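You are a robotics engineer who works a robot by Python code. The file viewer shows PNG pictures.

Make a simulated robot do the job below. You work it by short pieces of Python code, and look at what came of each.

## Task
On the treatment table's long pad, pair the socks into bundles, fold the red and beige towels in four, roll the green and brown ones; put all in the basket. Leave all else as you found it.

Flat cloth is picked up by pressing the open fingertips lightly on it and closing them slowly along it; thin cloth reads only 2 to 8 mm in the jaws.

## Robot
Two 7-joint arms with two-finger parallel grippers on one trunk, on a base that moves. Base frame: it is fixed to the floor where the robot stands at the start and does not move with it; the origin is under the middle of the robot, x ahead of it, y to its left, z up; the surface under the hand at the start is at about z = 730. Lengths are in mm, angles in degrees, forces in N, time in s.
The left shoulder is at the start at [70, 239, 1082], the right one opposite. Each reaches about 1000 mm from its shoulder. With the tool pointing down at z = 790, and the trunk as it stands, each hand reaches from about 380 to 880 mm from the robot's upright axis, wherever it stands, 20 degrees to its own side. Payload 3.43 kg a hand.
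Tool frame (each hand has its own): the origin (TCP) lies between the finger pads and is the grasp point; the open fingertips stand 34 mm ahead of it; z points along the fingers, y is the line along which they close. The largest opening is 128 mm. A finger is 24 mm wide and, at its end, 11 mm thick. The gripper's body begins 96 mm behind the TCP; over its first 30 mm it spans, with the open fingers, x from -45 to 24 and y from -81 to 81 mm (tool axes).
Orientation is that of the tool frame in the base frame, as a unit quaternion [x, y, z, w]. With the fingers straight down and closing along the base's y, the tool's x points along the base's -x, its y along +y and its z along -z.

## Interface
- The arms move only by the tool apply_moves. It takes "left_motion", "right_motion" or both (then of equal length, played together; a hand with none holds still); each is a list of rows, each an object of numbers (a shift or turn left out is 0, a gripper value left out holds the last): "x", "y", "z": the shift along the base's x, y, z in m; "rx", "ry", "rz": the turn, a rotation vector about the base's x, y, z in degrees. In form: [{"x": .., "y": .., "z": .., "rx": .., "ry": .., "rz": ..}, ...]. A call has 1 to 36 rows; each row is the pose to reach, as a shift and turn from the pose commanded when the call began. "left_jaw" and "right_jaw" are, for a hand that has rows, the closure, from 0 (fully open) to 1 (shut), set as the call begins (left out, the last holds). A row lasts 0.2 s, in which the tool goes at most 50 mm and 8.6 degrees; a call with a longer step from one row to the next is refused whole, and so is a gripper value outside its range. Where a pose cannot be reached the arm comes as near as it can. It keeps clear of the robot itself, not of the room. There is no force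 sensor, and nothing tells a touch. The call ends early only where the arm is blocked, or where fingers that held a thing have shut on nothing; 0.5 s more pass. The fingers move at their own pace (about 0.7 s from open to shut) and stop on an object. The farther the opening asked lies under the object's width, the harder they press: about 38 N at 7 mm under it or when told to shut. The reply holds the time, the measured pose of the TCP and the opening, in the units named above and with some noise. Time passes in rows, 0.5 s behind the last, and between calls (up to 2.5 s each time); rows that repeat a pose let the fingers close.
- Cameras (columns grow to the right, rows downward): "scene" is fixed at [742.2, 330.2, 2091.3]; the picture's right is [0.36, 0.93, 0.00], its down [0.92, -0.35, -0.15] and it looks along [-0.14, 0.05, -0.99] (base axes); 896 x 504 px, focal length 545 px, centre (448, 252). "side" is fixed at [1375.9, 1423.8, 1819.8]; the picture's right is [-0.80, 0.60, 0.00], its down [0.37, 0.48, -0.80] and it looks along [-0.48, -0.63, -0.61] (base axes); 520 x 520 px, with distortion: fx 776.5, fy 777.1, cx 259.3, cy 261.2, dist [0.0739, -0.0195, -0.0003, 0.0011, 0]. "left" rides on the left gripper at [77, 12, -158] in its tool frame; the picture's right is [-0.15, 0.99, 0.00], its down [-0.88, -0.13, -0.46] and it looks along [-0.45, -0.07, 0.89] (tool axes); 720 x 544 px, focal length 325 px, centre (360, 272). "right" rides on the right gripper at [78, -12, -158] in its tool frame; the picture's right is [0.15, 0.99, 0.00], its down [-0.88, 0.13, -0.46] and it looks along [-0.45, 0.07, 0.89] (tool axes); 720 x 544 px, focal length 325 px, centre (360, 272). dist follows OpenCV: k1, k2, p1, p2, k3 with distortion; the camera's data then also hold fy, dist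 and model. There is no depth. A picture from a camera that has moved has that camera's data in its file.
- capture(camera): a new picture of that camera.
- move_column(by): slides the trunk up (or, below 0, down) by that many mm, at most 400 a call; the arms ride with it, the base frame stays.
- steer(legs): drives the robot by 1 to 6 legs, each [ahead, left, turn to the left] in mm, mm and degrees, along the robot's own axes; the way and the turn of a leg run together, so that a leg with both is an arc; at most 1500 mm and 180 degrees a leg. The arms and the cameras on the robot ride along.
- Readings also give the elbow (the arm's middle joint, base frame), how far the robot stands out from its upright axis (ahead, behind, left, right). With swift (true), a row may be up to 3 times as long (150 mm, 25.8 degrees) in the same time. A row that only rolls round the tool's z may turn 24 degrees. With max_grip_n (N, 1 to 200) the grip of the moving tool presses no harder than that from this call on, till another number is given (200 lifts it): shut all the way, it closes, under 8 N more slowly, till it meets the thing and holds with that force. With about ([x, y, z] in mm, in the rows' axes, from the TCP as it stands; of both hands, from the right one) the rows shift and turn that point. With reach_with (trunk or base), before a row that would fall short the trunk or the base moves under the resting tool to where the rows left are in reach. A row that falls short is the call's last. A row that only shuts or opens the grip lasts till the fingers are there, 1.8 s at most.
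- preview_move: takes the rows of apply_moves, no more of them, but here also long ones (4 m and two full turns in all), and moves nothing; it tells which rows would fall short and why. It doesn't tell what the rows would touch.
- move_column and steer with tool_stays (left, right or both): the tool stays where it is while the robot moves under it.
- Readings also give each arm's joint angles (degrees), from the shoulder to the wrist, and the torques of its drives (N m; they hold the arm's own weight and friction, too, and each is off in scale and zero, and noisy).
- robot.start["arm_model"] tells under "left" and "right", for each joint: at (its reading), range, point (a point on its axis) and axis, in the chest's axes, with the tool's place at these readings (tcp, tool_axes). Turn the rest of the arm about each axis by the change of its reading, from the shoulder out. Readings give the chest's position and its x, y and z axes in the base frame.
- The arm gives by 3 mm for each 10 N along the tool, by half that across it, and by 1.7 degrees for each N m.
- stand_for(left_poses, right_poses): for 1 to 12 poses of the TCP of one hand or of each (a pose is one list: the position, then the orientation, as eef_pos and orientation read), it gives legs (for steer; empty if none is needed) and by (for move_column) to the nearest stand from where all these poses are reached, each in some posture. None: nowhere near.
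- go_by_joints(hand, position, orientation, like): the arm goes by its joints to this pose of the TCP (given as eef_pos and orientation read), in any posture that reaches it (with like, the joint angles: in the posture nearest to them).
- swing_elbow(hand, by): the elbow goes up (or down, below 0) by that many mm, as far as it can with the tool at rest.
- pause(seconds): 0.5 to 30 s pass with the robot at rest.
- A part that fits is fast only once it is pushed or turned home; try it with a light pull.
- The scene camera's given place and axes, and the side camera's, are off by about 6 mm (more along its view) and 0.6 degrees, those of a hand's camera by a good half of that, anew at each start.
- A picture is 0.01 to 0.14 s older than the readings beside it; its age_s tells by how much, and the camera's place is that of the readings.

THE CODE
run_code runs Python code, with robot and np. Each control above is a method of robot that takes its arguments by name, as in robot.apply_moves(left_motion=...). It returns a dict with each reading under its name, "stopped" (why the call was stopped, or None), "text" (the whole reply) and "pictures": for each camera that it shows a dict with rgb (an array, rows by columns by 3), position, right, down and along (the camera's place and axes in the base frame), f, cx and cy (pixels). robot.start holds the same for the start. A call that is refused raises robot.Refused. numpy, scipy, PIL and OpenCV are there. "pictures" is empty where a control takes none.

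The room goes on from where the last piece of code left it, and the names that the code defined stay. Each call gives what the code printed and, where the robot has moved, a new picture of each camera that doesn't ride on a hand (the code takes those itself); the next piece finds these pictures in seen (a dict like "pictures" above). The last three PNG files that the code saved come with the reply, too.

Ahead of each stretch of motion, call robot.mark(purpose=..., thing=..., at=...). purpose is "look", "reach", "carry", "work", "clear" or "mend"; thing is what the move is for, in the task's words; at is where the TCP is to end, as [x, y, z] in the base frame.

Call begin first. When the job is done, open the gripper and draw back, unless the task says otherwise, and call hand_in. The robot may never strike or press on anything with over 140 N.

Request:
begin()

```text
The code runs in /workdir/runs/start0.
time: 0.0
left_eef_pos: [429.3, 487.4, 931.3]
left_orientation: [-0.002, 1.0, 0.0, 0.0]
left_gripper_width: 127.9
left_joint angles: [122.3, 83.6, -109.9, 121.0, 99.1, -98.6, 37.7]
left_joint torques: [11.75, -10.87, 10.18, -1.01, -0.07, -0.17, 0.14]
left_elbow: [142.0, 662.0, 1114.0]
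right_eef_pos: [600.2, 47.2, 896.8]
right_orientation: [0.0, 1.0, -0.001, -0.001]
right_gripper_width: 127.9
right_joint angles: [91.2, 9.2, -83.4, 87.6, 90.8, -96.8, 78.5]
right_joint torques: [27.34, 2.23, 5.68, -1.61, 0.1, 0.3, -0.16]
right_elbow: [498.0, -276.0, 1095.0]
trunk travel left (down, up): [-562.0, 378.0]
robot x, y, heading: [0.4, 1.2, -0.2]
stands out: [650.0, 300.0, 740.0, 340.0]
chest position: [3.9, 2.2, 1081.3]
chest axes: [[1.0, 0.0, -0.0036], [0.0, 1.0, -0.0021], [0.0036, 0.0021, 1.0]]
at 0 s; pictures: scene, side
```

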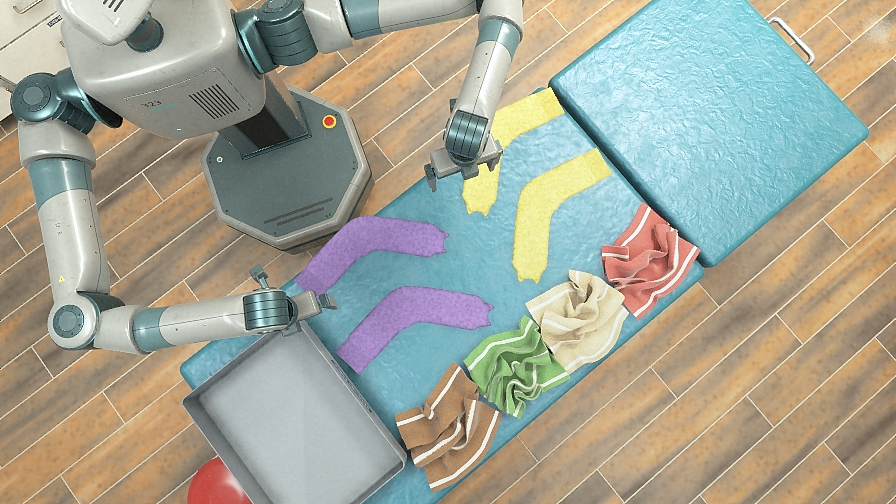

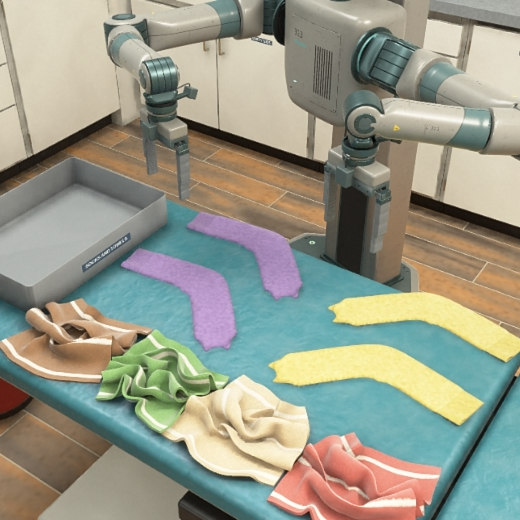

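```python
import numpy as np, cv2, json
from PIL import Image
from scipy.spatial.transform import Rotation as Rot
print(robot.start.keys())
for k,v in robot.start.items():
    if k not in ('pictures','text'): print(k, v)
P=robot.start['pictures']
for k,p in P.items():
    print(k,{a:b for a,b in p.items() if a!='rgb'})
def save(img,name,scale=1):
    if scale!=1: img=cv2.resize(img,None,fx=scale,fy=scale,interpolation=cv2.INTER_CUBIC)
    Image.fromarray(img).save(name)
l=robot.capture(camera='left'); r=robot.capture(camera='right')
print(l['text']); print(l.keys())
save(l['pictures']['left']['rgb'],'l.png',1.5); save(r['pictures']['right']['rgb'],'r.png',1.5)
save(P['scene']['rgb'][60:504,160:760],'s.png',2.5)
```

```text
dict_keys(['stopped', 'text', 'time', 'left_eef_pos', 'left_orientation', 'left_gripper_width', 'left_joint angles', 'left_joint torques', 'left_elbow', 'right_eef_pos', 'right_orientation', 'right_gripper_width', 'right_joint angles', 'right_joint torques', 'right_elbow', 'trunk travel left (down, up)', 'robot x, y, heading', 'stands out', 'chest position', 'chest axes', 'pictures', 'arm_model'])
stopped None
time 0.0
left_eef_pos [429.3, 487.4, 931.3]
left_orientation [-0.002, 1.0, 0.0, 0.0]
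left_gripper_width 127.9
left_joint angles [122.3, 83.6, -109.9, 121.0, 99.1, -98.6, 37.7]
left_joint torques [11.75, -10.87, 10.18, -1.01, -0.07, -0.17, 0.14]
left_elbow [142.0, 662.0, 1114.0]
right_eef_pos [600.2, 47.2, 896.8]
right_orientation [0.0, 1.0, -0.001, -0.001]
right_gripper_width 127.9
right_joint angles [91.2, 9.2, -83.4, 87.6, 90.8, -96.8, 78.5]
right_joint torques [27.34, 2.23, 5.68, -1.61, 0.1, 0.3, -0.16]
right_elbow [498.0, -276.0, 1095.0]
trunk travel left (down, up) [-562.0, 378.0]
robot x, y, heading [0.4, 1.2, -0.2]
stands out [650.0, 300.0, 740.0, 340.0]
chest position [3.9, 2.2, 1081.3]
chest axes [[1.0, 0.0, -0.0036], [0.0, 1.0, -0.0021], [0.0036, 0.0021, 1.0]]
arm_model {'left': {'at': [122.28, 83.57, -109.87, 120.99, 99.15, -98.57, 37.69], 'range': [[-66.0, 170.0], [-23.0, 147.0], [-147.0, 147.0], [2.0, 144.0], [-164.0, 164.0], [-115.0, 115.0], [-172.0, 172.0]], 'point': [[66.1, 161.1, 0.9], [66.1, 237.2, 1.1], [78.2, 364.9, 9.1], [138.2, 659.4, 34.7], [241.6, 620.6, 56.5], [420.9, 482.7, 91.4], [421.3, 482.9, 36.4]], 'axis': [[0.0, -1.0, -0.0021], [-0.5371, -0.0017, 0.8435], [-0.0944, -0.9936, -0.0622], [0.2202, 0.0401, -0.9746], [-0.7836, 0.6023, -0.1523], [-0.6085, -0.7935, -0.007], [-0.0069, -0.0035, 1.0]], 'slides': [False, False, False, False, False, False, False], 'tcp': [422.6, 483.5, -144.6], 'tool_axes': [[-1.0, -0.0035, -0.0069], [-0.0035, 1.0, 0.0035], [0.0069, 0.0035, -1.0]]}, 'right': {'at': [91.25, 9.18, -83.39, 87.57, 90.82, -96.78, 78.5], 'range': [[-66.0, 170.0], [-23.0, 147.0], [-147.0, 147.0], [2.0, 144.0], [-164.0, 164.0], [-115.0, 115.0], [-172.0, 172.0]], 'point': [[66.1, -165.5, 0.3], [66.1, -241.7, 0.1], [192.9, -262.2, 3.3], [493.9, -278.0, 14.7], [547.1, -179.8, 28.4], [592.2, 42.9, 56.4], [592.6, 43.0, 1.4]], 'axis':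 [[0.0, -1.0, -0.0021], [0.0254, 0.0021, -0.9997], [0.9869, -0.1595, 0.0247], [-0.0436, -0.1157, 0.9923], [0.1971, 0.9728, 0.1221], [0.9799, -0.1992, 0.0054], [0.0061, 0.0029, -1.0]], 'slides': [False, False, False, False, False, False, False], 'tcp': [593.7, 43.5, -179.6], 'tool_axes': [[-1.0, -0.0001, -0.0061], [-0.0001, 1.0, 0.0029], [0.0061, 0.0029, -1.0]]}}
scene {'position': array([ 742.2,  330.2, 2091.3]), 'right': array([0.3583, 0.9336, 0.    ]), 'down': array([ 0.9231, -0.3543, -0.1495]), 'along': array([-0.1396,  0.0536, -0.9888]), 'f': 545.2, 'cx': 448.0, 'cy': 252.0, 'age_s': 0.019}
right {'position': array([ 523.4,   35.8, 1054.9]), 'right': array([-1.445e-01,  9.895e-01,  1.000e-04]), 'down': array([0.8818, 0.1287, 0.4536]), 'along': array([ 0.4488,  0.0656, -0.8912]), 'f': 325.3, 'cx': 360.0, 'cy': 272.0, 'age_s': 0.02}
left {'position': array([ 352. ,  498.3, 1090.2]), 'right': array([0.145 , 0.9894, 0.    ]), 'down': array([ 0.8815, -0.1293,  0.4543]), 'along': array([ 0.4495, -0.066 , -0.8909]), 'f': 325.3, 'cx': 360.0, 'cy': 272.0, 'age_s': 0.031}
side {'position': array([1375.9, 1423.8, 1819.8]), 'right': array([-0.7967,  0.6043,  0.    ]), 'down': array([ 0.3658,  0.4822, -0.7961]), 'along': array([-0.4811, -0.6342, -0.6052]), 'f': 776.5, 'cx': 259.3, 'cy': 261.2, 'fy': 777.1, 'dist': array([ 0.0739, -0.0195, -0.0003,  0.0011,  0.    ]), 'model': 'radial', 'age_s': 0.023}
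taken
dict_keys(['stopped', 'text', 'taken', 'pictures'])
at 0 s; pictures: l.png, r.png, s.png
```

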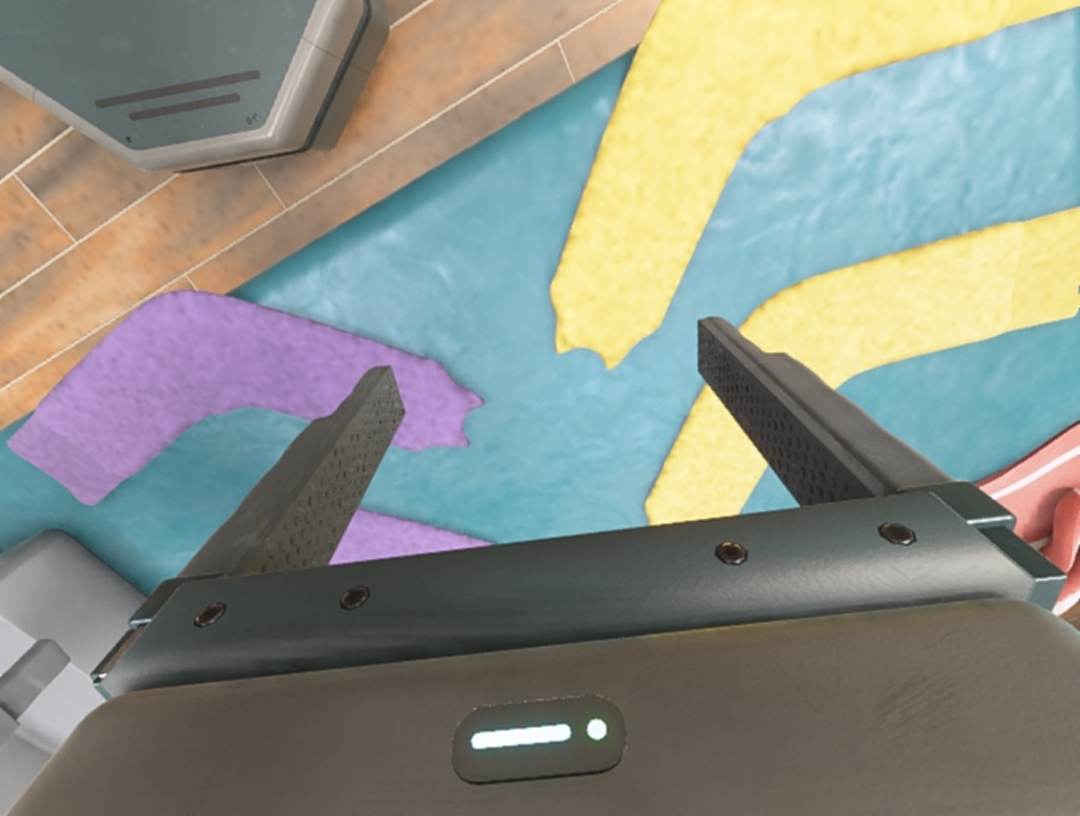

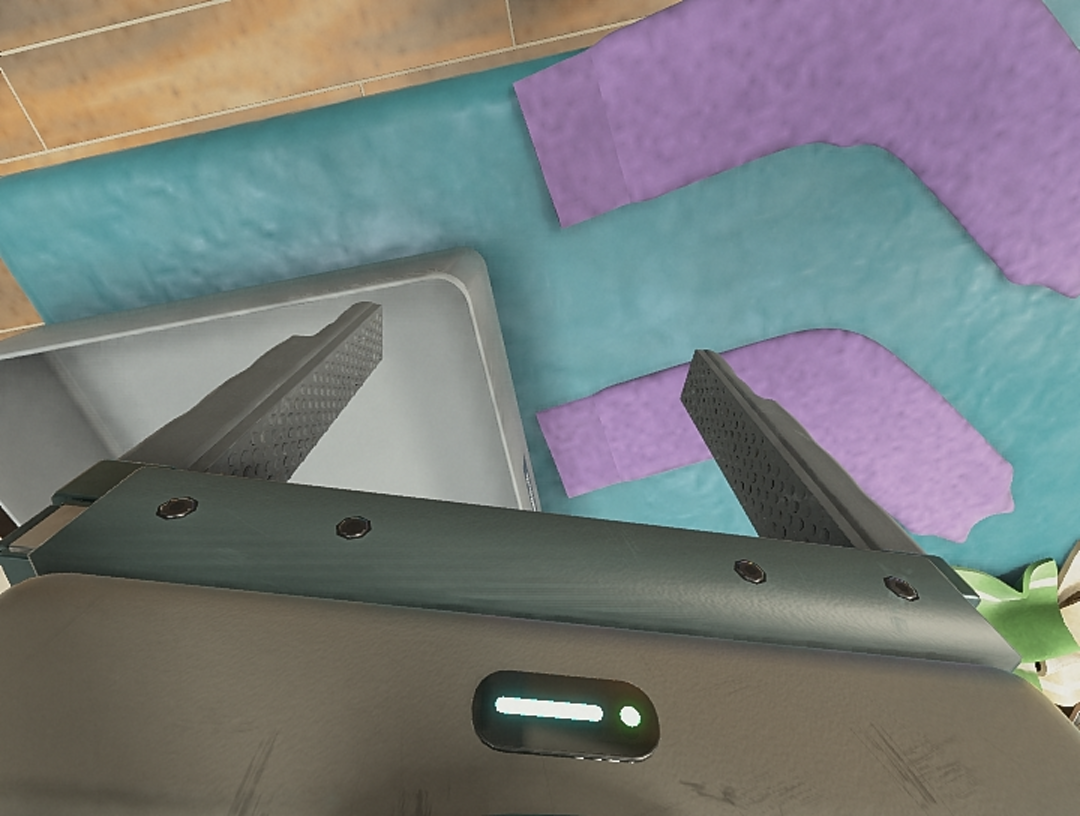

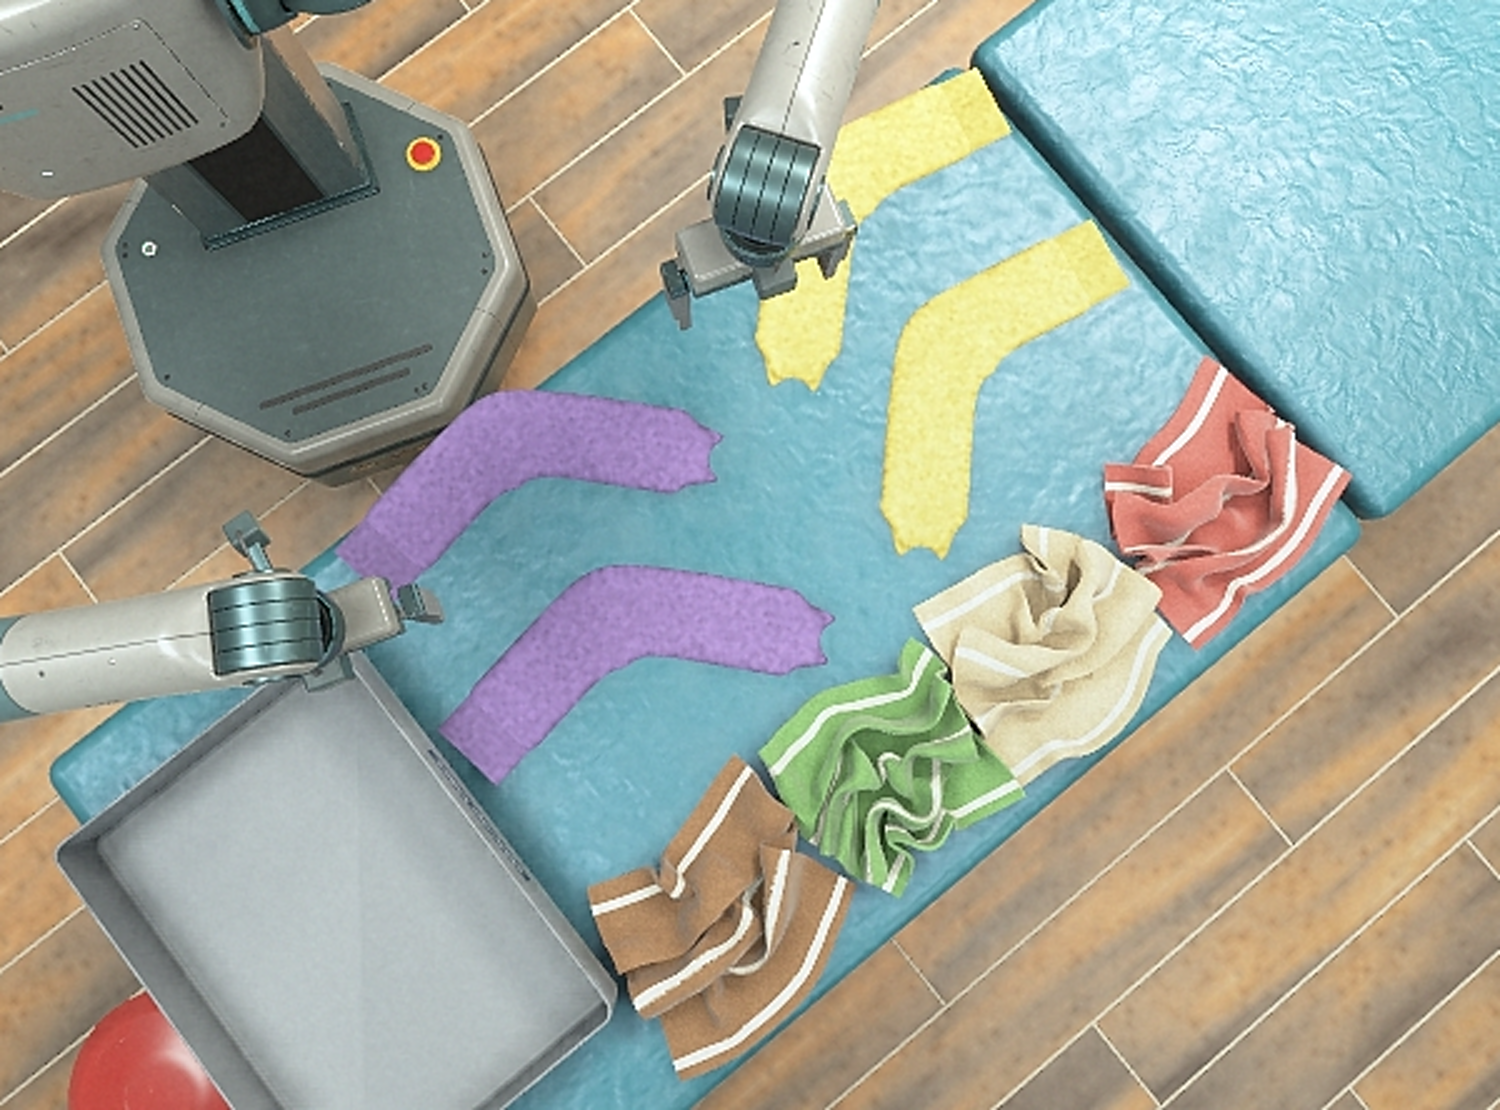

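```python
def proj(p,X):
    X=np.asarray(X,float); d=X-p['position']
    x=d@p['right']; y=d@p['down']; z=d@p['along']
    x=x/z; y=y/z
    if 'dist' in p:
        k1,k2,p1,p2,k3=p['dist']; r2=x*x+y*y; f=1+k1*r2+k2*r2*r2+k3*r2**3
        x,y=x*f+2*p1*x*y+p2*(r2+2*x*x), y*f+p1*(r2+2*y*y)+2*p2*x*y
    return np.stack([p['cx']+p['f']*x, p['cy']+p.get('fy',p['f'])*y],-1)
def ray(p,uv):
    u,v=uv; x=(u-p['cx'])/p['f']; y=(v-p['cy'])/p.get('fy',p['f'])
    if 'dist' in p:
        K=np.array([[p['f'],0,p['cx']],[0,p['fy'],p['cy']],[0,0,1]])
        x,y=cv2.undistortPoints(np.array([[[u,v]]],float),K,np.array(p['dist'],float))[0,0]
    d=p['along']+x*p['right']+y*p['down']; return d/np.linalg.norm(d)
def back(p,uv,z):
    d=ray(p,uv); return p['position']+d*(z-p['position'][2])/d[2]
def tri(obs):
    A=np.zeros((3,3)); b=np.zeros(3)
    for p,uv in obs:
        d=ray(p,uv); M=np.eye(3)-np.outer(d,d); A+=M; b+=M@p['position']
    X=np.linalg.solve(A,b); return X,[np.round(proj(p,X)-uv,1) for p,uv in obs]
def ortho(p,x0,x1,y0,y1,z,s=1.0,grid=100):
    # rows: x growing downward, columns: y growing right
    xs=np.arange(x0,x1,1/s); ys=np.arange(y0,y1,1/s)
    X,Y=np.meshgrid(xs,ys,indexing='ij'); W=np.stack([X,Y,np.full_like(X,z)],-1)
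    uv=proj(p,W).astype(np.float32)
    img=cv2.remap(p['rgb'],uv[...,0],uv[...,1],cv2.INTER_CUBIC)
    if grid:
        o=img.copy()
        for x in range(int(np.ceil(x0/grid))*grid,x1,grid):
            cv2.line(o,(0,int((x-x0)*s)),(img.shape[1],int((x-x0)*s)),(0,0,0),1); cv2.putText(img,str(x),(2,int((x-x0)*s)-2),0,0.45,(255,0,0),1); cv2.putText(o,str(x),(2,int((x-x0)*s)-2),0,0.45,(255,0,0),1)
        for y in range(int(np.ceil(y0/grid))*grid,y1,grid):
            cv2.line(o,(int((y-y0)*s),0),(int((y-y0)*s),img.shape[0]),(0,0,0),1); cv2.putText(img,str(y),(int((y-y0)*s)+2,12),0,0.45,(255,0,0),1); cv2.putText(o,str(y),(int((y-y0)*s)+2,12),0,0.45,(255,0,0),1)
        img=cv2.addWeighted(img,0.7,o,0.3,0)
    return img
L0=l['pictures']['left']; R0=r['pictures']['right']; S0=P['scene']; D0=P['side']
save(ortho(S0,200,1300,-400,1100,730,1.0),'o1.png')
save(ortho(D0,200,1300,-400,1100,730,1.0),'o2.png')
save(D0['rgb'],'d.png',2.5)
```

```text
at 0 s; pictures: o1.png, o2.png, d.png
```

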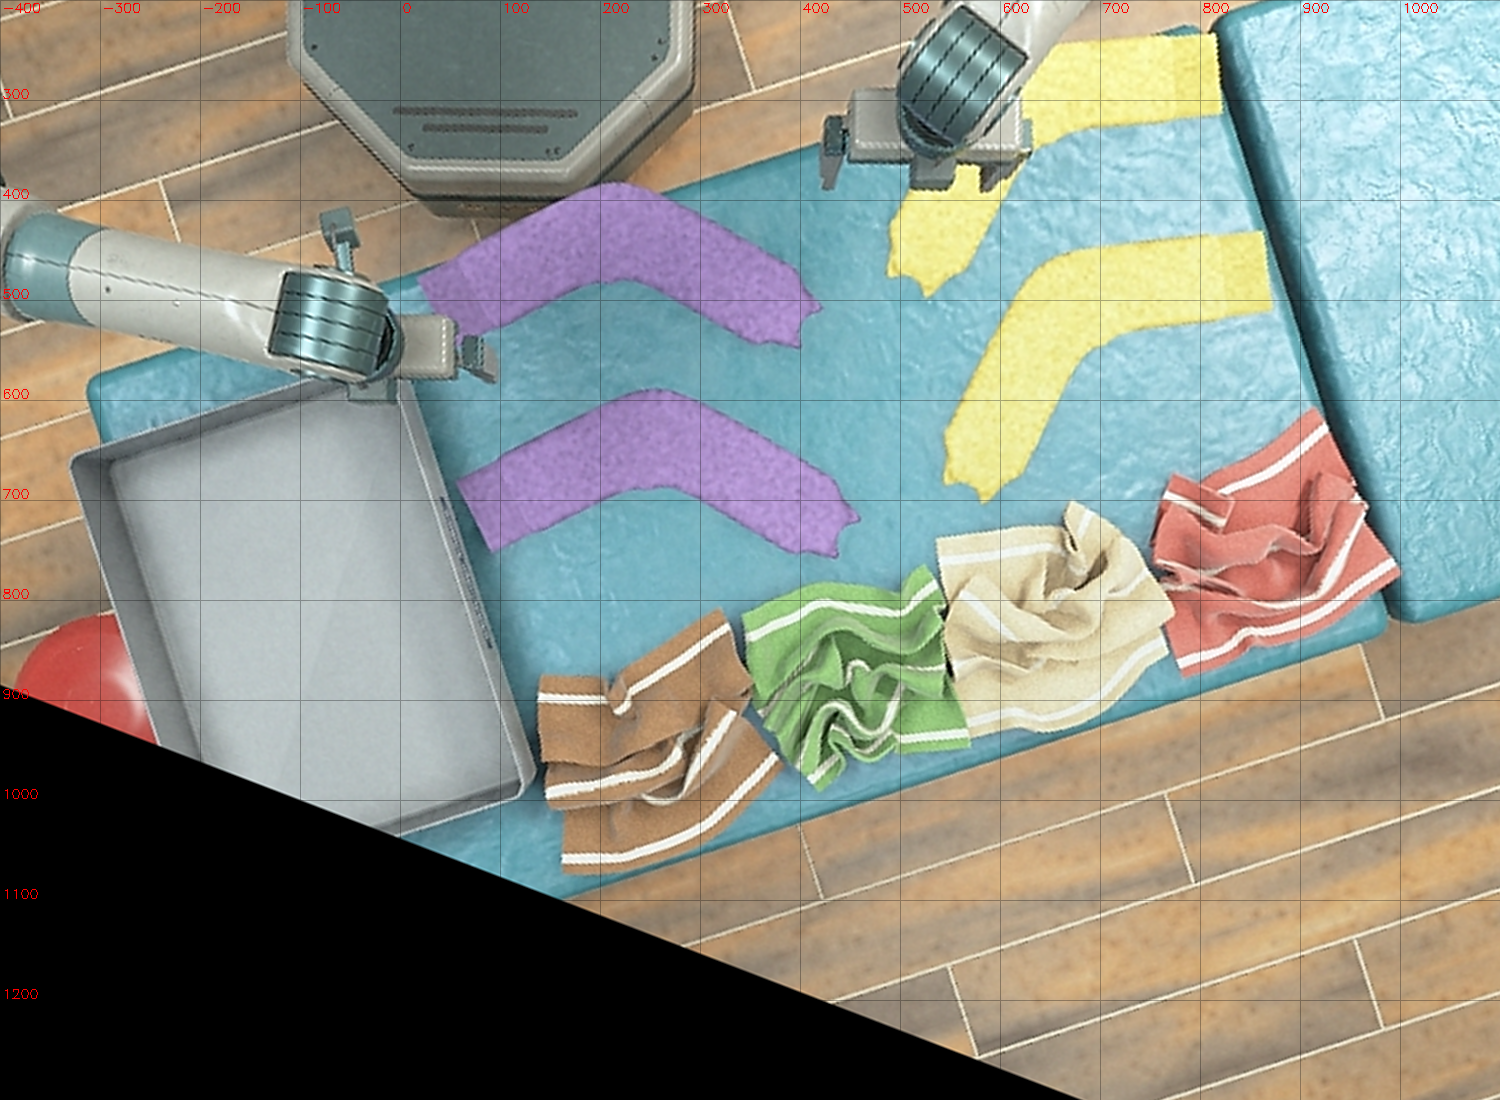

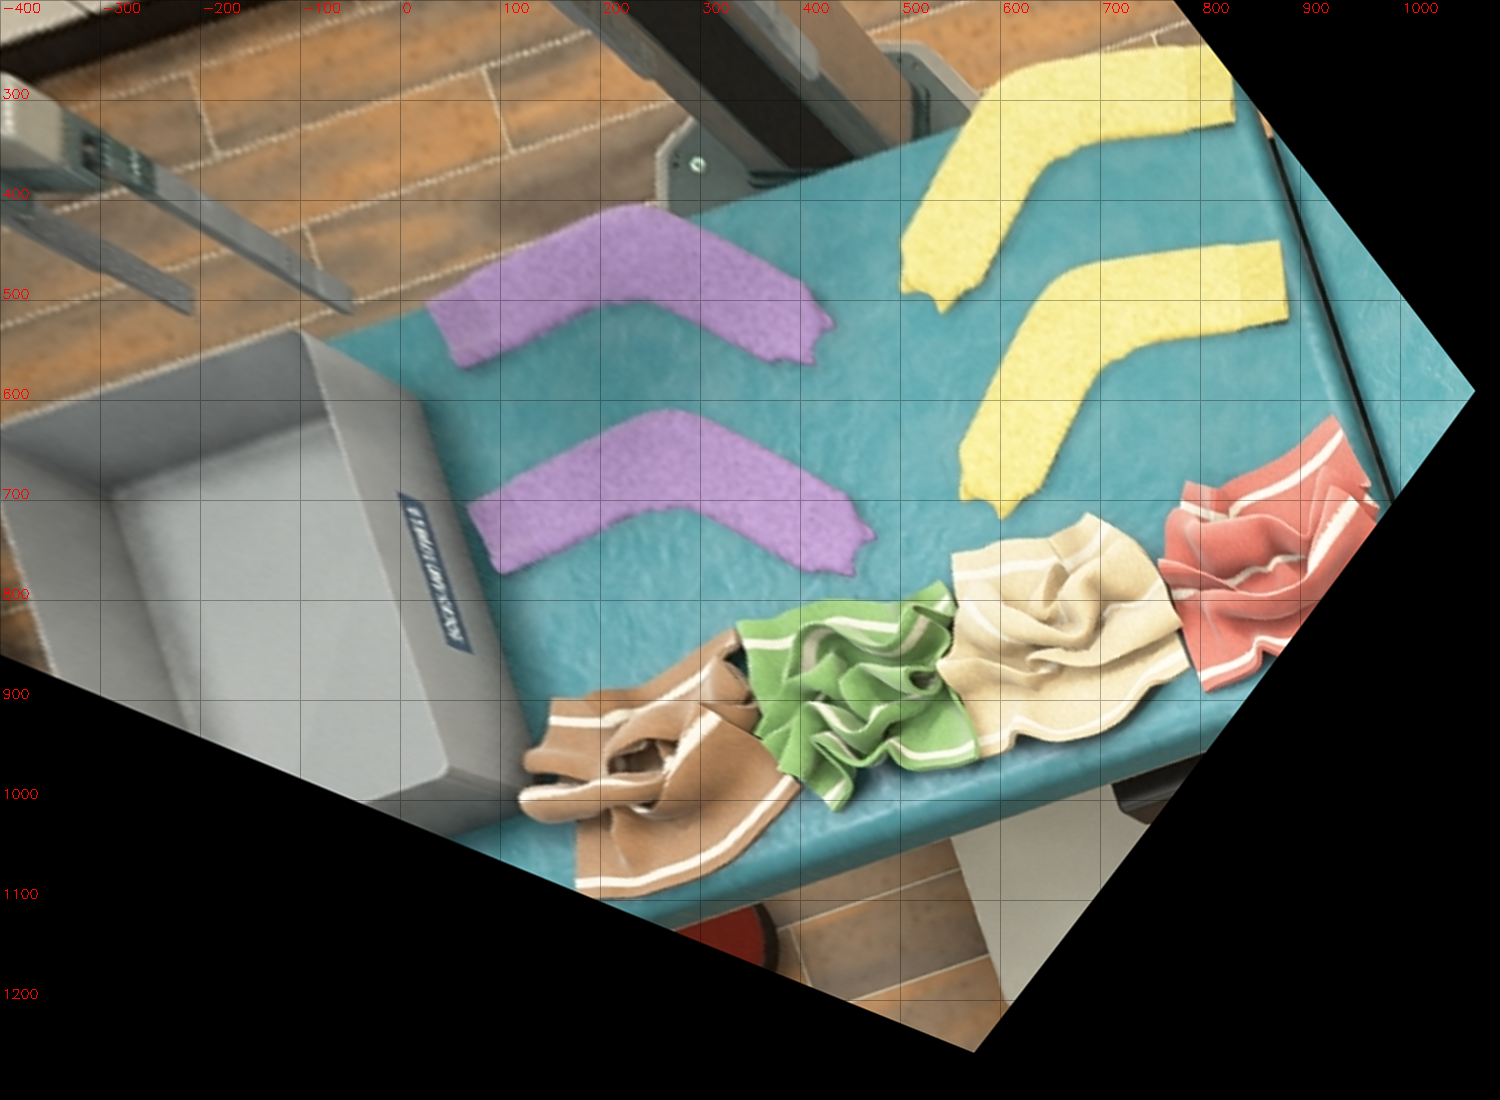

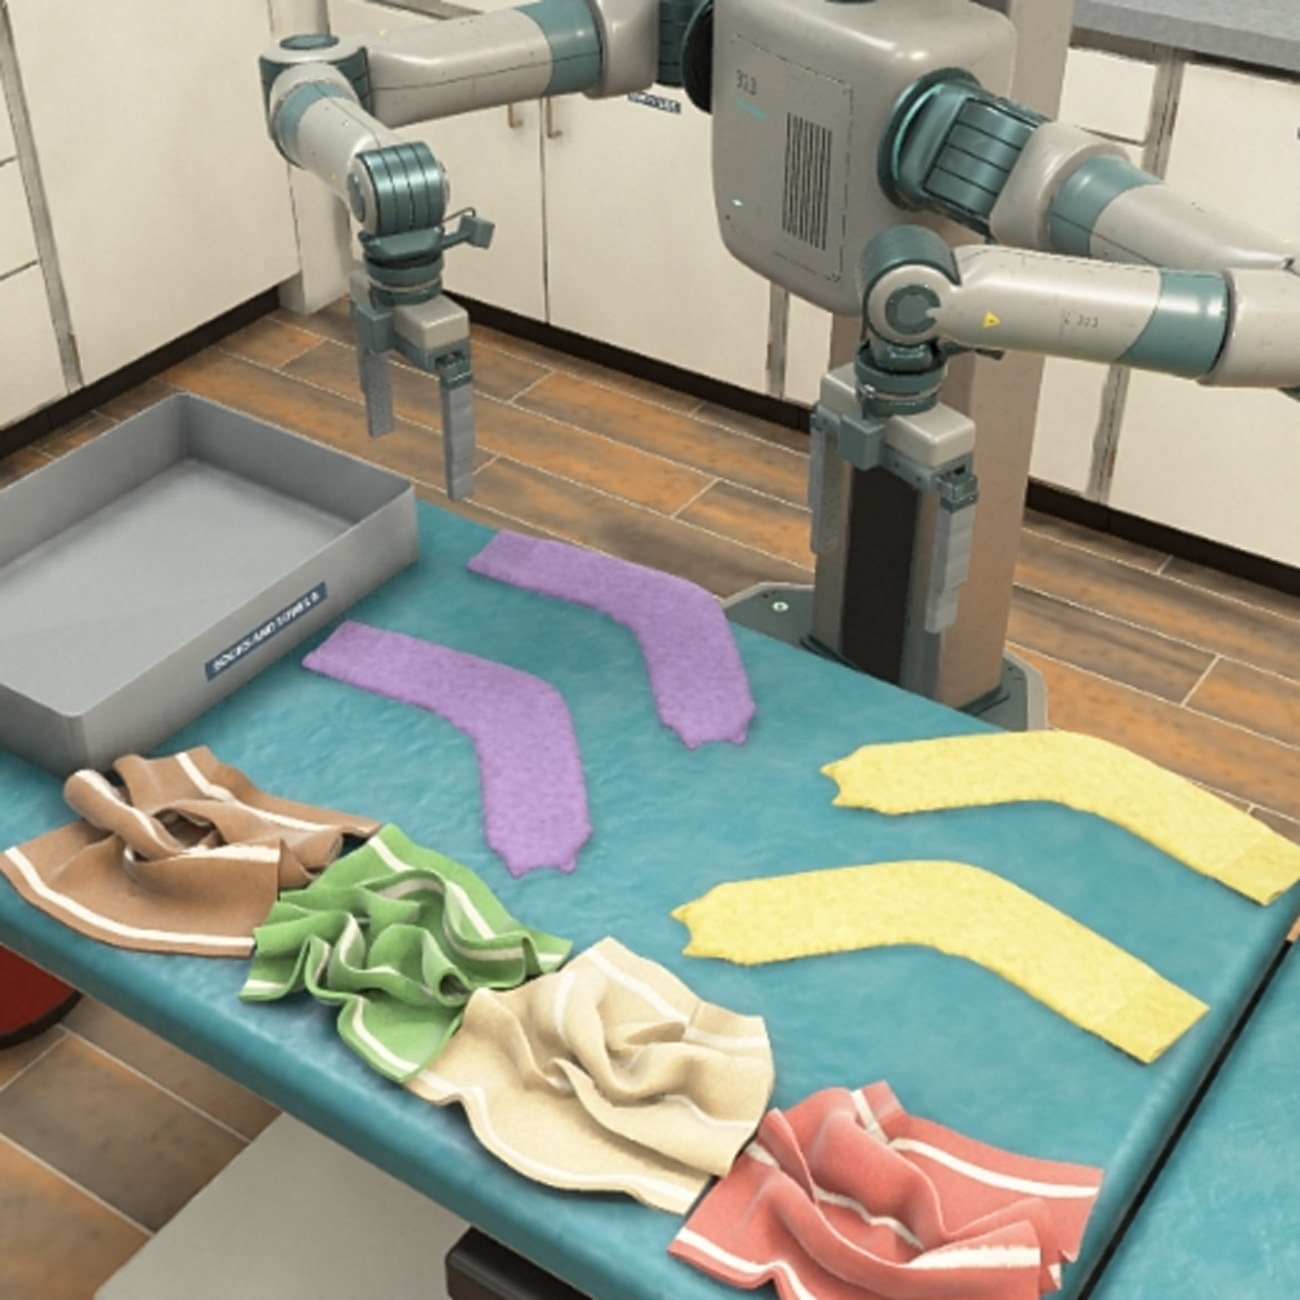

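```python
save(ortho(L0,200,900,0,900,730,1.3),'o1.png')
save(ortho(R0,200,900,-200,700,730,1.3),'o2.png')
```

```text
at 0 s; pictures: o1.png, o2.png
```

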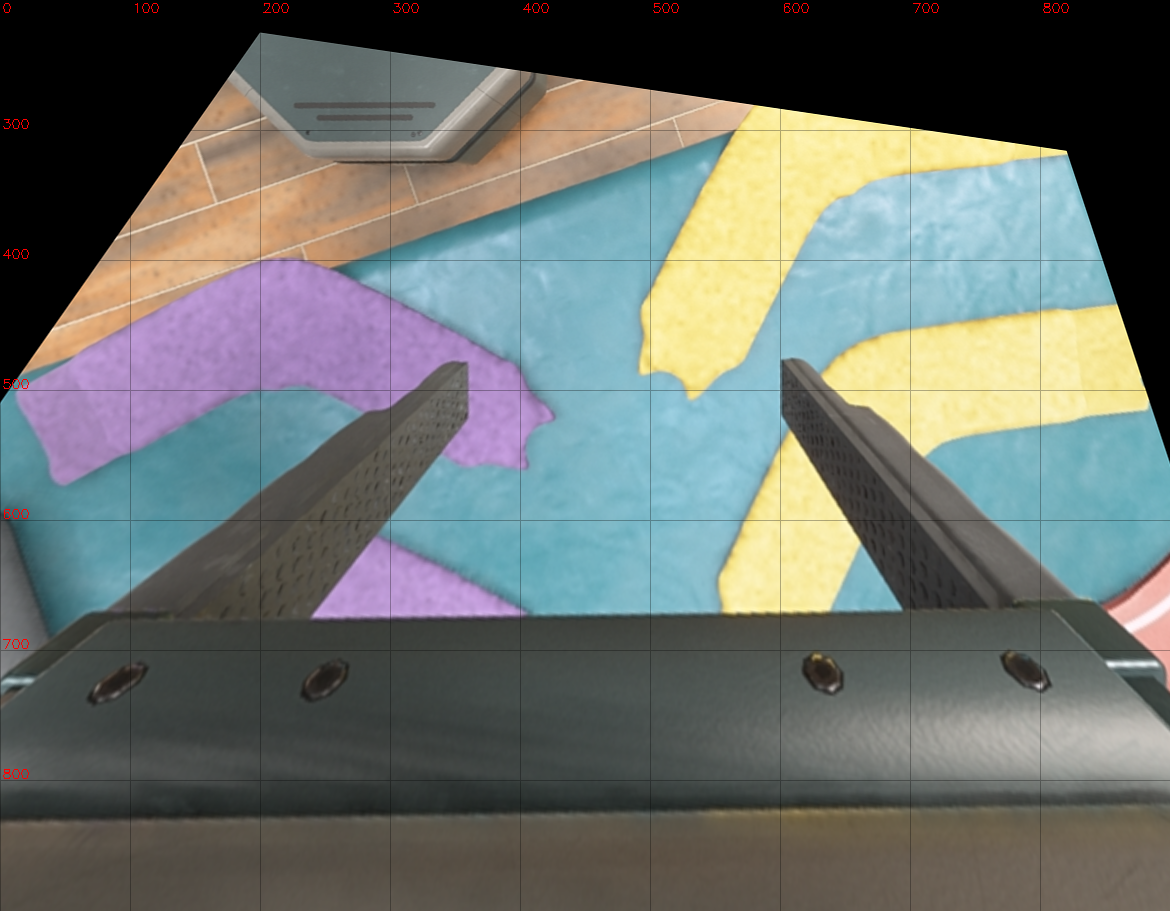

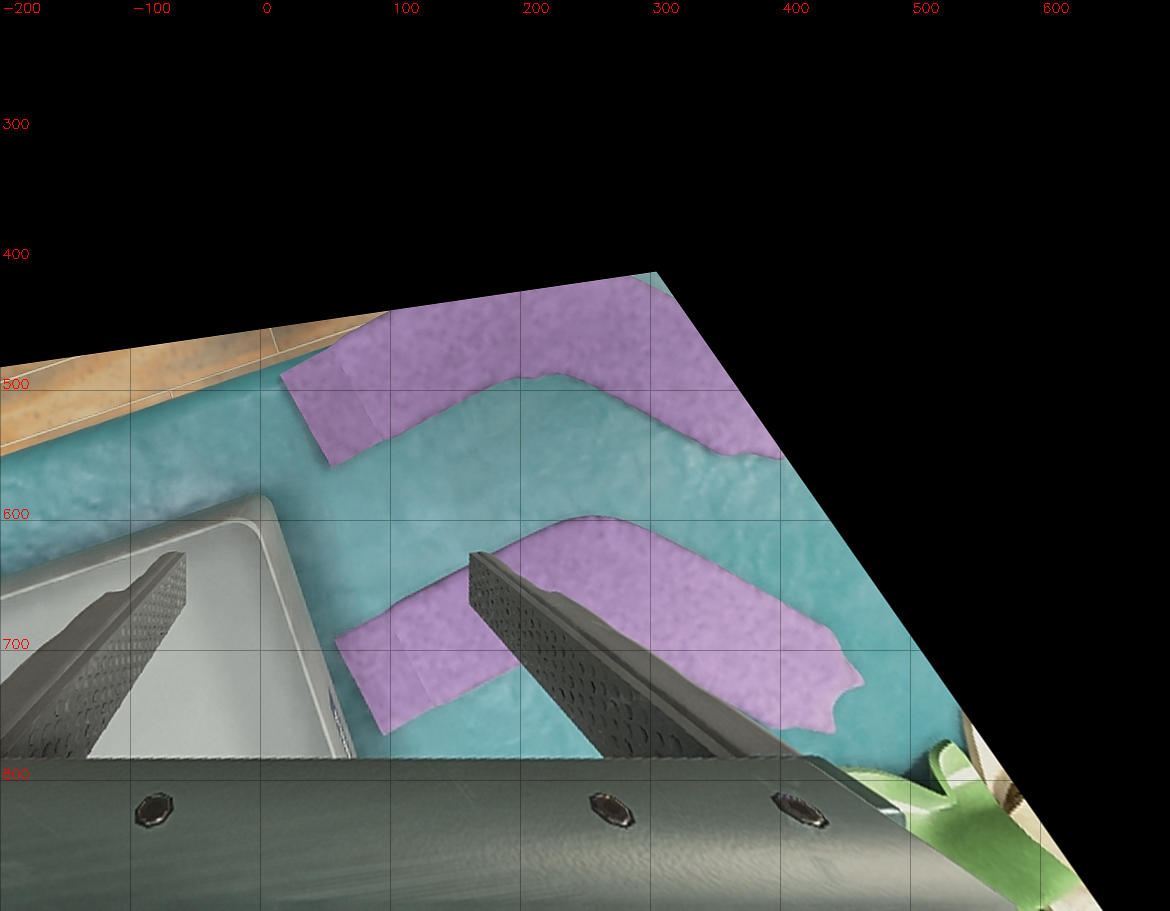

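```python
from scipy.optimize import least_squares
def o2uv(p,c,r,x0,y0,s): return proj(p,np.array([x0+r/s,y0+c/s,730.]))
ob={'S':{'Ac1':(416,283),'At1':(822,308),'At2':(801,347),'Bc1':(456,483),'Bc2':(492,553),'Bt1':(860,519),'Bt2':(838,557),'Ct1':(888,276),'Ct2':(927,297),'Cc2':(1222,112),'Dc1':(1263,231),'Dc2':(1272,309),'Dt1':(945,483),'Dt2':(985,503)},
'D':{'Ac1':(425,303),'Ac2':(462,368),'At1':(836,324),'At2':(814,364),'Bc1':(467,508),'Bc2':(499,575),'Bt1':(877,537),'Bt2':(855,576),'Ct1':(901,292),'Ct2':(942,313),'Cc2':(1235,122),'Dc1':(1280,240),'Dc2':(1288,319),'Dt1':(961,499),'Dt2':(1002,519)},
'L':{'Ac1':(15,393),'Ac2':(60,486),'At1':(555,418),'At2':(528,468),'Ct1':(640,374),'Ct2':(692,400),'Dc2':(1149,408)},
'R':{'Ac1':(280,375),'Ac2':(331,467),'At2':(785,460),'Bc1':(335,639),'Bc2':(384,735),'Bt1':(864,683),'Bt2':(834,734)}}
cams={'S':S0,'D':D0,'L':L0,'R':R0}; par={'S':(200,-400,1),'D':(200,-400,1),'L':(200,0,1.3),'R':(200,-200,1.3)}
UV={c:{k:o2uv(cams[c],*v,*par[c]) for k,v in ob[c].items()} for c in ob}
names=sorted({k for c in ob for k in ob[c]})
def adj(p,d):
    q=dict(p); Rm=Rot.from_rotvec(np.radians(d[3:])).as_matrix()
    q['position']=p['position']+d[:3]
    for k in('right','down','along'): q[k]=Rm@p[k]
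    return q
def draw(p,pts,name,box=None,s=4):
    uv=proj(p,np.array(pts)); img=p['rgb']
    if box is None: box=(0,0,img.shape[1],img.shape[0])
    im=cv2.resize(img[box[1]:box[3],box[0]:box[2]],None,fx=s,fy=s,interpolation=cv2.INTER_CUBIC)
    for u,v in uv: cv2.circle(im,(int((u-box[0]+.5)*s),int((v-box[1]+.5)*s)),2,(255,0,0),-1)
    if name: save(im,name)
    return im
def tips(pos,q,w):
    Rm=Rot.from_quat(q).as_matrix()
    return [np.array(pos)+Rm@np.array([x,sy*(w/2+dy),34]) for sy in(-1,1) for x in(-12,12) for dy in (0,11)]
st=robot.start
TL=tips(st['left_eef_pos'],st['left_orientation'],128); TR=tips(st['right_eef_pos'],st['right_orientation'],128)
a=draw(L0,TL,None,(200,170,540,320),4); b=draw(R0,TR,None,(200,170,540,320),4)
save(np.vstack([a,b]),'o1.png')
draw(D0,TL+TR,'o2.png',(120,130,420,280),5)
draw(S0,TL+TR,'o3.png',(290,140,520,330),6)
```

```text
at 0 s; pictures: o1.png, o2.png, o3.png
```

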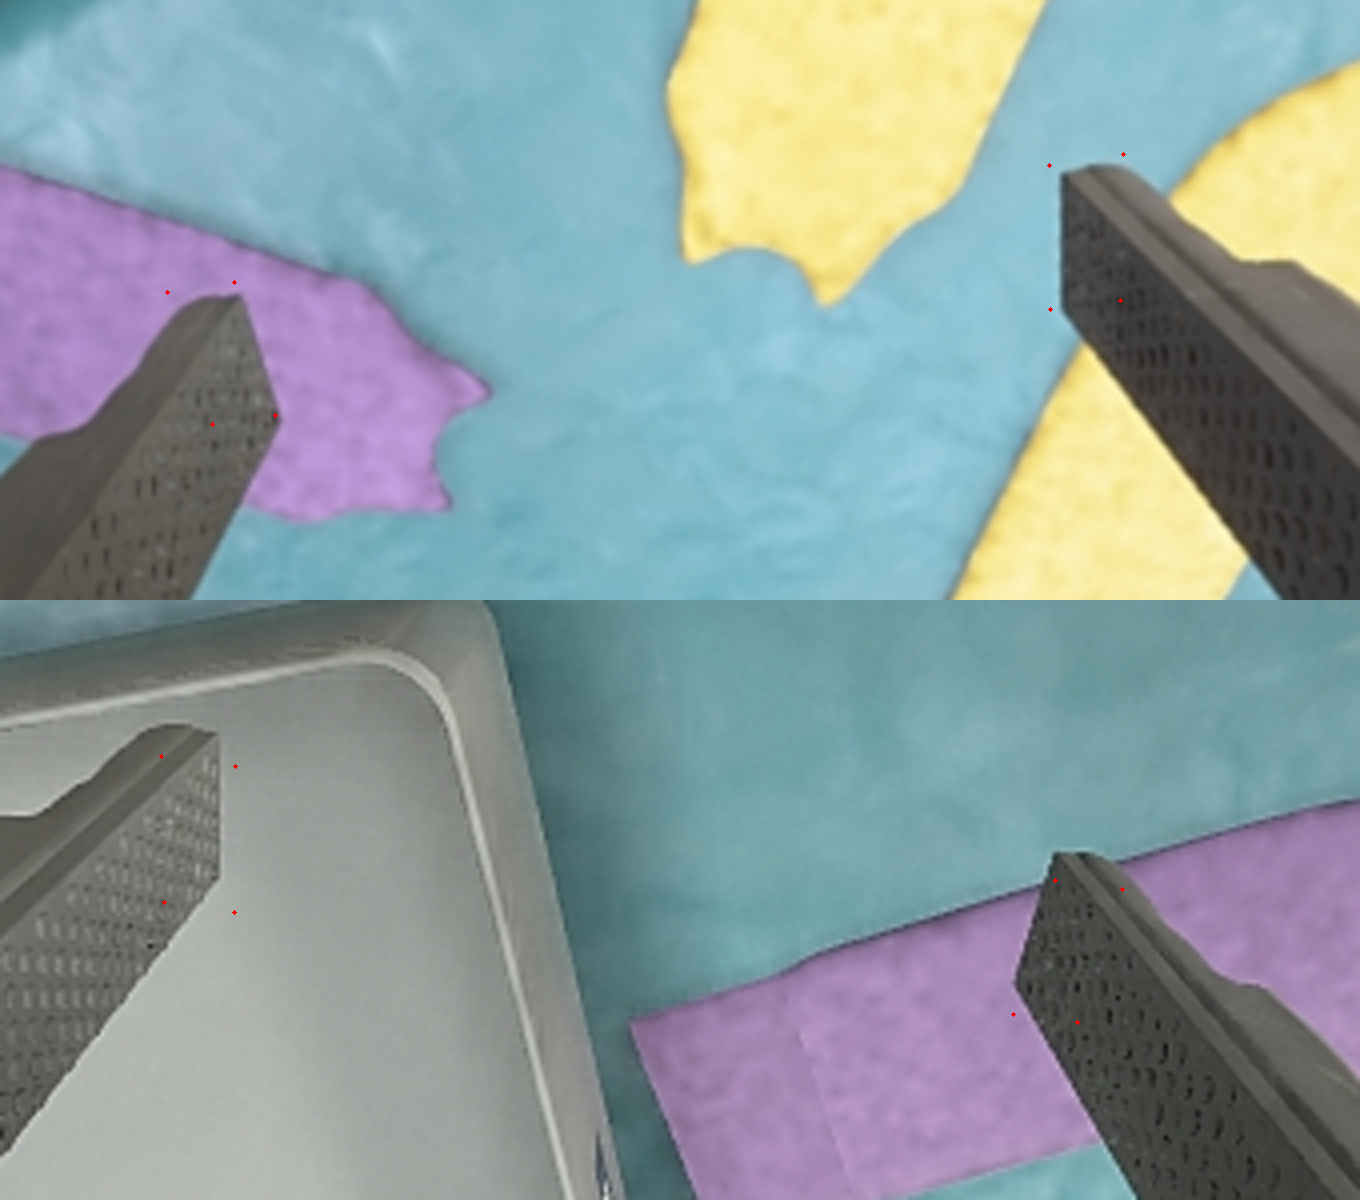

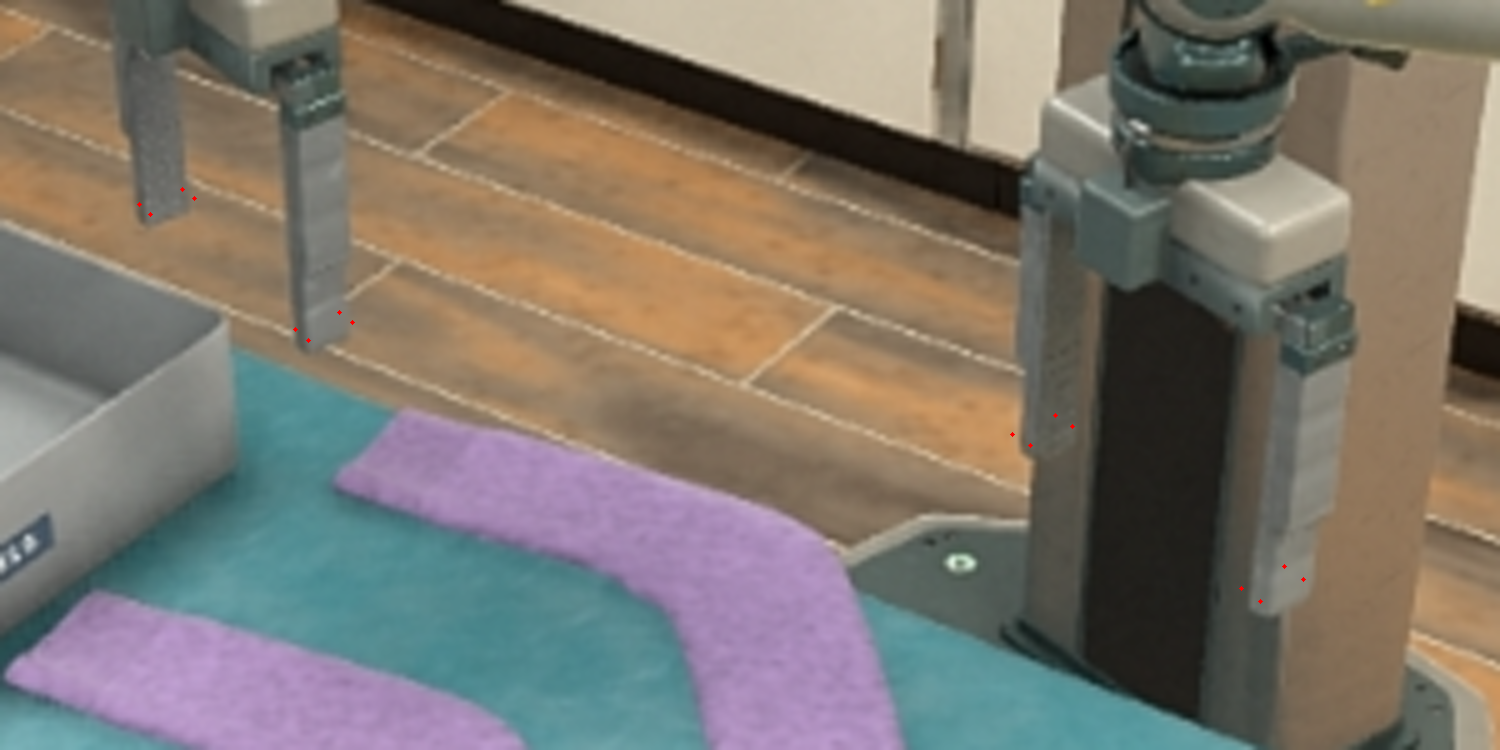

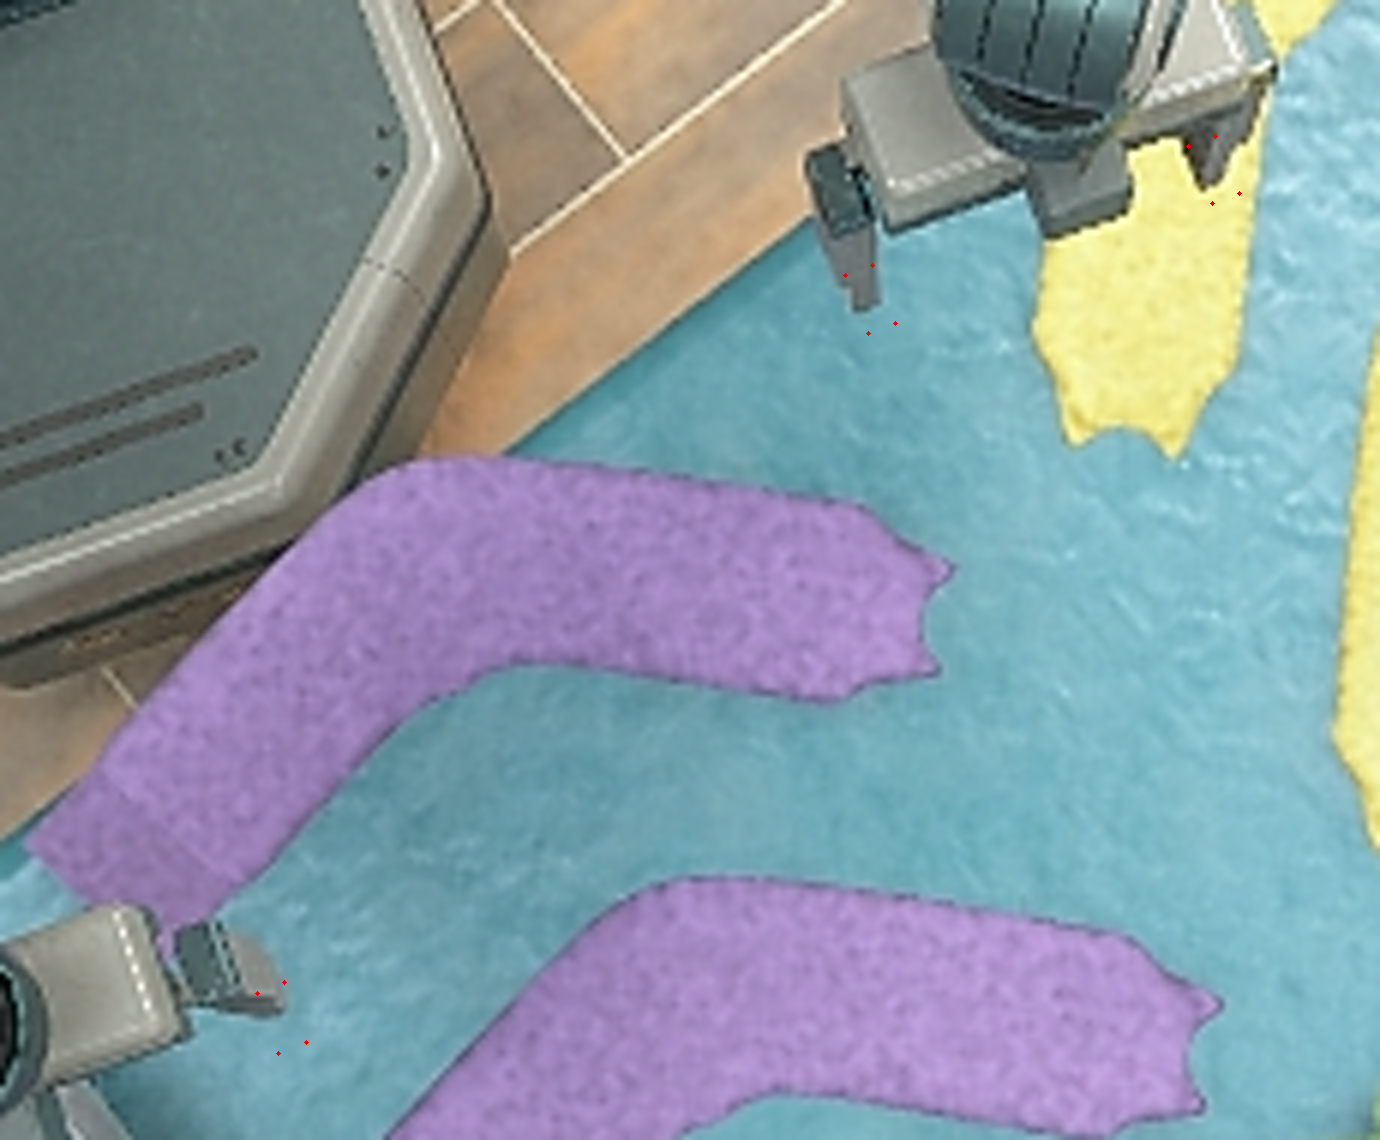

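```python
def tp(h,x,y,z=34):
    return np.array(st[h+'_eef_pos'])+Rot.from_quat(st[h+'_orientation']).as_matrix()@np.array([x,y,z])
def cu(c,r,b,s): return np.array([b[0]+c/s-.5,b[1]+r/s-.5])
known=[('L',tp('left',12,-64),cu(241,296,(200,170),4)),('L',tp('left',-12,-64),cu(280,418,(200,170),4)),('L',tp('left',12,64),cu(1062,174,(200,170),4)),('L',tp('left',-12,64),cu(1063,308,(200,170),4)),
('R',tp('right',12,-64),cu(219,133,(200,170),4)),('R',tp('right',-12,-64),cu(219,278,(200,170),4)),('R',tp('right',12,64),cu(1056,252,(200,170),4)),('R',tp('right',-12,64),cu(1016,383,(200,170),4)),
('D',tp('right',-12,-64),cu(149,226,(120,130),5)),('D',tp('right',12,-64),cu(191,210,(120,130),5)),('D',tp('right',-12,72),cu(308,352,(120,130),5)),('D',tp('left',-12,-64),cu(1036,459,(120,130),5)),('D',tp('left',12,-64),cu(1078,441,(120,130),5)),
('S',tp('left',-12,-64),cu(878,305,(290,140),6)),('S',tp('left',-12,64),cu(1203,188,(290,140),6)),('S',tp('right',-12,72),cu(282,1010,(290,140),6))]
X0=np.array([np.mean([back(cams[c],UV[c][k],730)[:2] for c in ob if k in ob[c]],0) for k in names])
cl=['S','D','L','R']
def res(x):
    d=x[:24].reshape(4,6); z=x[24]; X=x[25:].reshape(-1,2); r=[]
    cc={c:adj(cams[c],d[i]) for i,c in enumerate(cl)}
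    for c in cl:
        for k,uv in UV[c].items():
            r+=list((proj(cc[c],np.r_[X[names.index(k)],z])-uv)/(0.8 if c in 'SD' else 1.5))
    for c,W,uv in known: r+=list((proj(cc[c],W)-uv)/(0.8 if c in 'SD' else 0.7))
    for i,c in enumerate(cl):
        s=(6,0.6) if c in 'SD' else (3.3,0.35)
        r+=list(d[i,:3]/s[0])+list(d[i,3:]/s[1])
    r.append((z-733)/10)
    return np.array(r)
sol=least_squares(res,np.r_[np.zeros(24),733,X0.ravel()],loss='soft_l1')
np.set_printoptions(suppress=True,precision=1,linewidth=150)
dd=sol.x[:24].reshape(4,6); print(np.round(dd,2).tolist(), sol.x[24]); print(res(sol.x))
J=sol.jac; C=np.linalg.inv(J.T@J); print('sd z',np.sqrt(C[24,24]))
for k,X in zip(names,sol.x[25:].reshape(-1,2)): print(k,X)
```

```text
[[3.08, -0.18, 11.1, 0.26, -0.44, 0.66], [-2.28, -12.62, -1.99, 0.04, 0.14, -0.1], [-0.21, -1.64, -2.08, 0.22, 0.04, -0.3], [4.43, 0.76, -1.95, 0.25, -0.38, 0.17]] 731.1893527884887
[-0.3 -1.1  0.3 -0.2 -0.1  0.1  0.1 -0.   0.1  0.4  0.4 -0.   0.2  0.3 -0.1  0.1  0.  -0.1 -0.2  0.   0.2 -0.4 -0.1 -0.1  0.   0.   0.1  0.1  0.3
 -0.  -0.8  0.8 -0.3 -0.2 -0.2 -0.1  1.3 -0.4  0.8  1.6  0.  -0.4 -0.1 -0.5  0.1 -0.2 -0.1 -0.7  0.1  0.1 -0.3 -0.   0.5  0.5  0.  -0.   0.  -0.1
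 -0.1 -0.3  1.3 -1.4  0.  -0.1 -0.2  0.9  0.2  0.1  0.4  0.2 -0.8 -0.  -0.1  1.  -0.6 -0.5  0.5 -0.3 -0.4  1.2 -0.8 -0.3 -0.1  0.1  0.3 -0.  -0.7
 -1.5  0.5  2.7 -0.1 -2.1  0.1  2.1  0.4 -1.   0.4  0.8  0.2 -1.  -0.9  1.2  0.  -0.   0.4  0.1 -0.9 -0.4 -0.3  0.6 -0.1  0.2  0.7 -0.2 -1.3  0.3
 -0.3  0.5  0.5 -0.   1.9  0.4 -0.7  1.1 -0.4 -2.1 -0.3  0.1  0.2 -0.2 -0.1 -0.5 -0.6  0.6  0.1 -0.9  1.3  0.2 -0.6  0.7 -1.1  0.5 -0.2]
sd z 1.2471142579796
Ac1 [496.5  17.6]
Ac2 [564.9  55.8]
At1 [518.8 426.6]
At2 [558.7 405. ]
Bc1 [699.4  59.9]
Bc2 [770.3  96.5]
Bt1 [731.  467.5]
Bt2 [770.1 445.3]
Cc2 [317.  825.8]
Ct1 [486.1 491.7]
Ct2 [506.6 531.6]
Dc1 [435.4 870.2]
Dc2 [514.3 879.4]
Dt1 [693.7 552. ]
Dt2 [713.6 592.8]
at 0 s; pictures: none, as the robot has not moved
```

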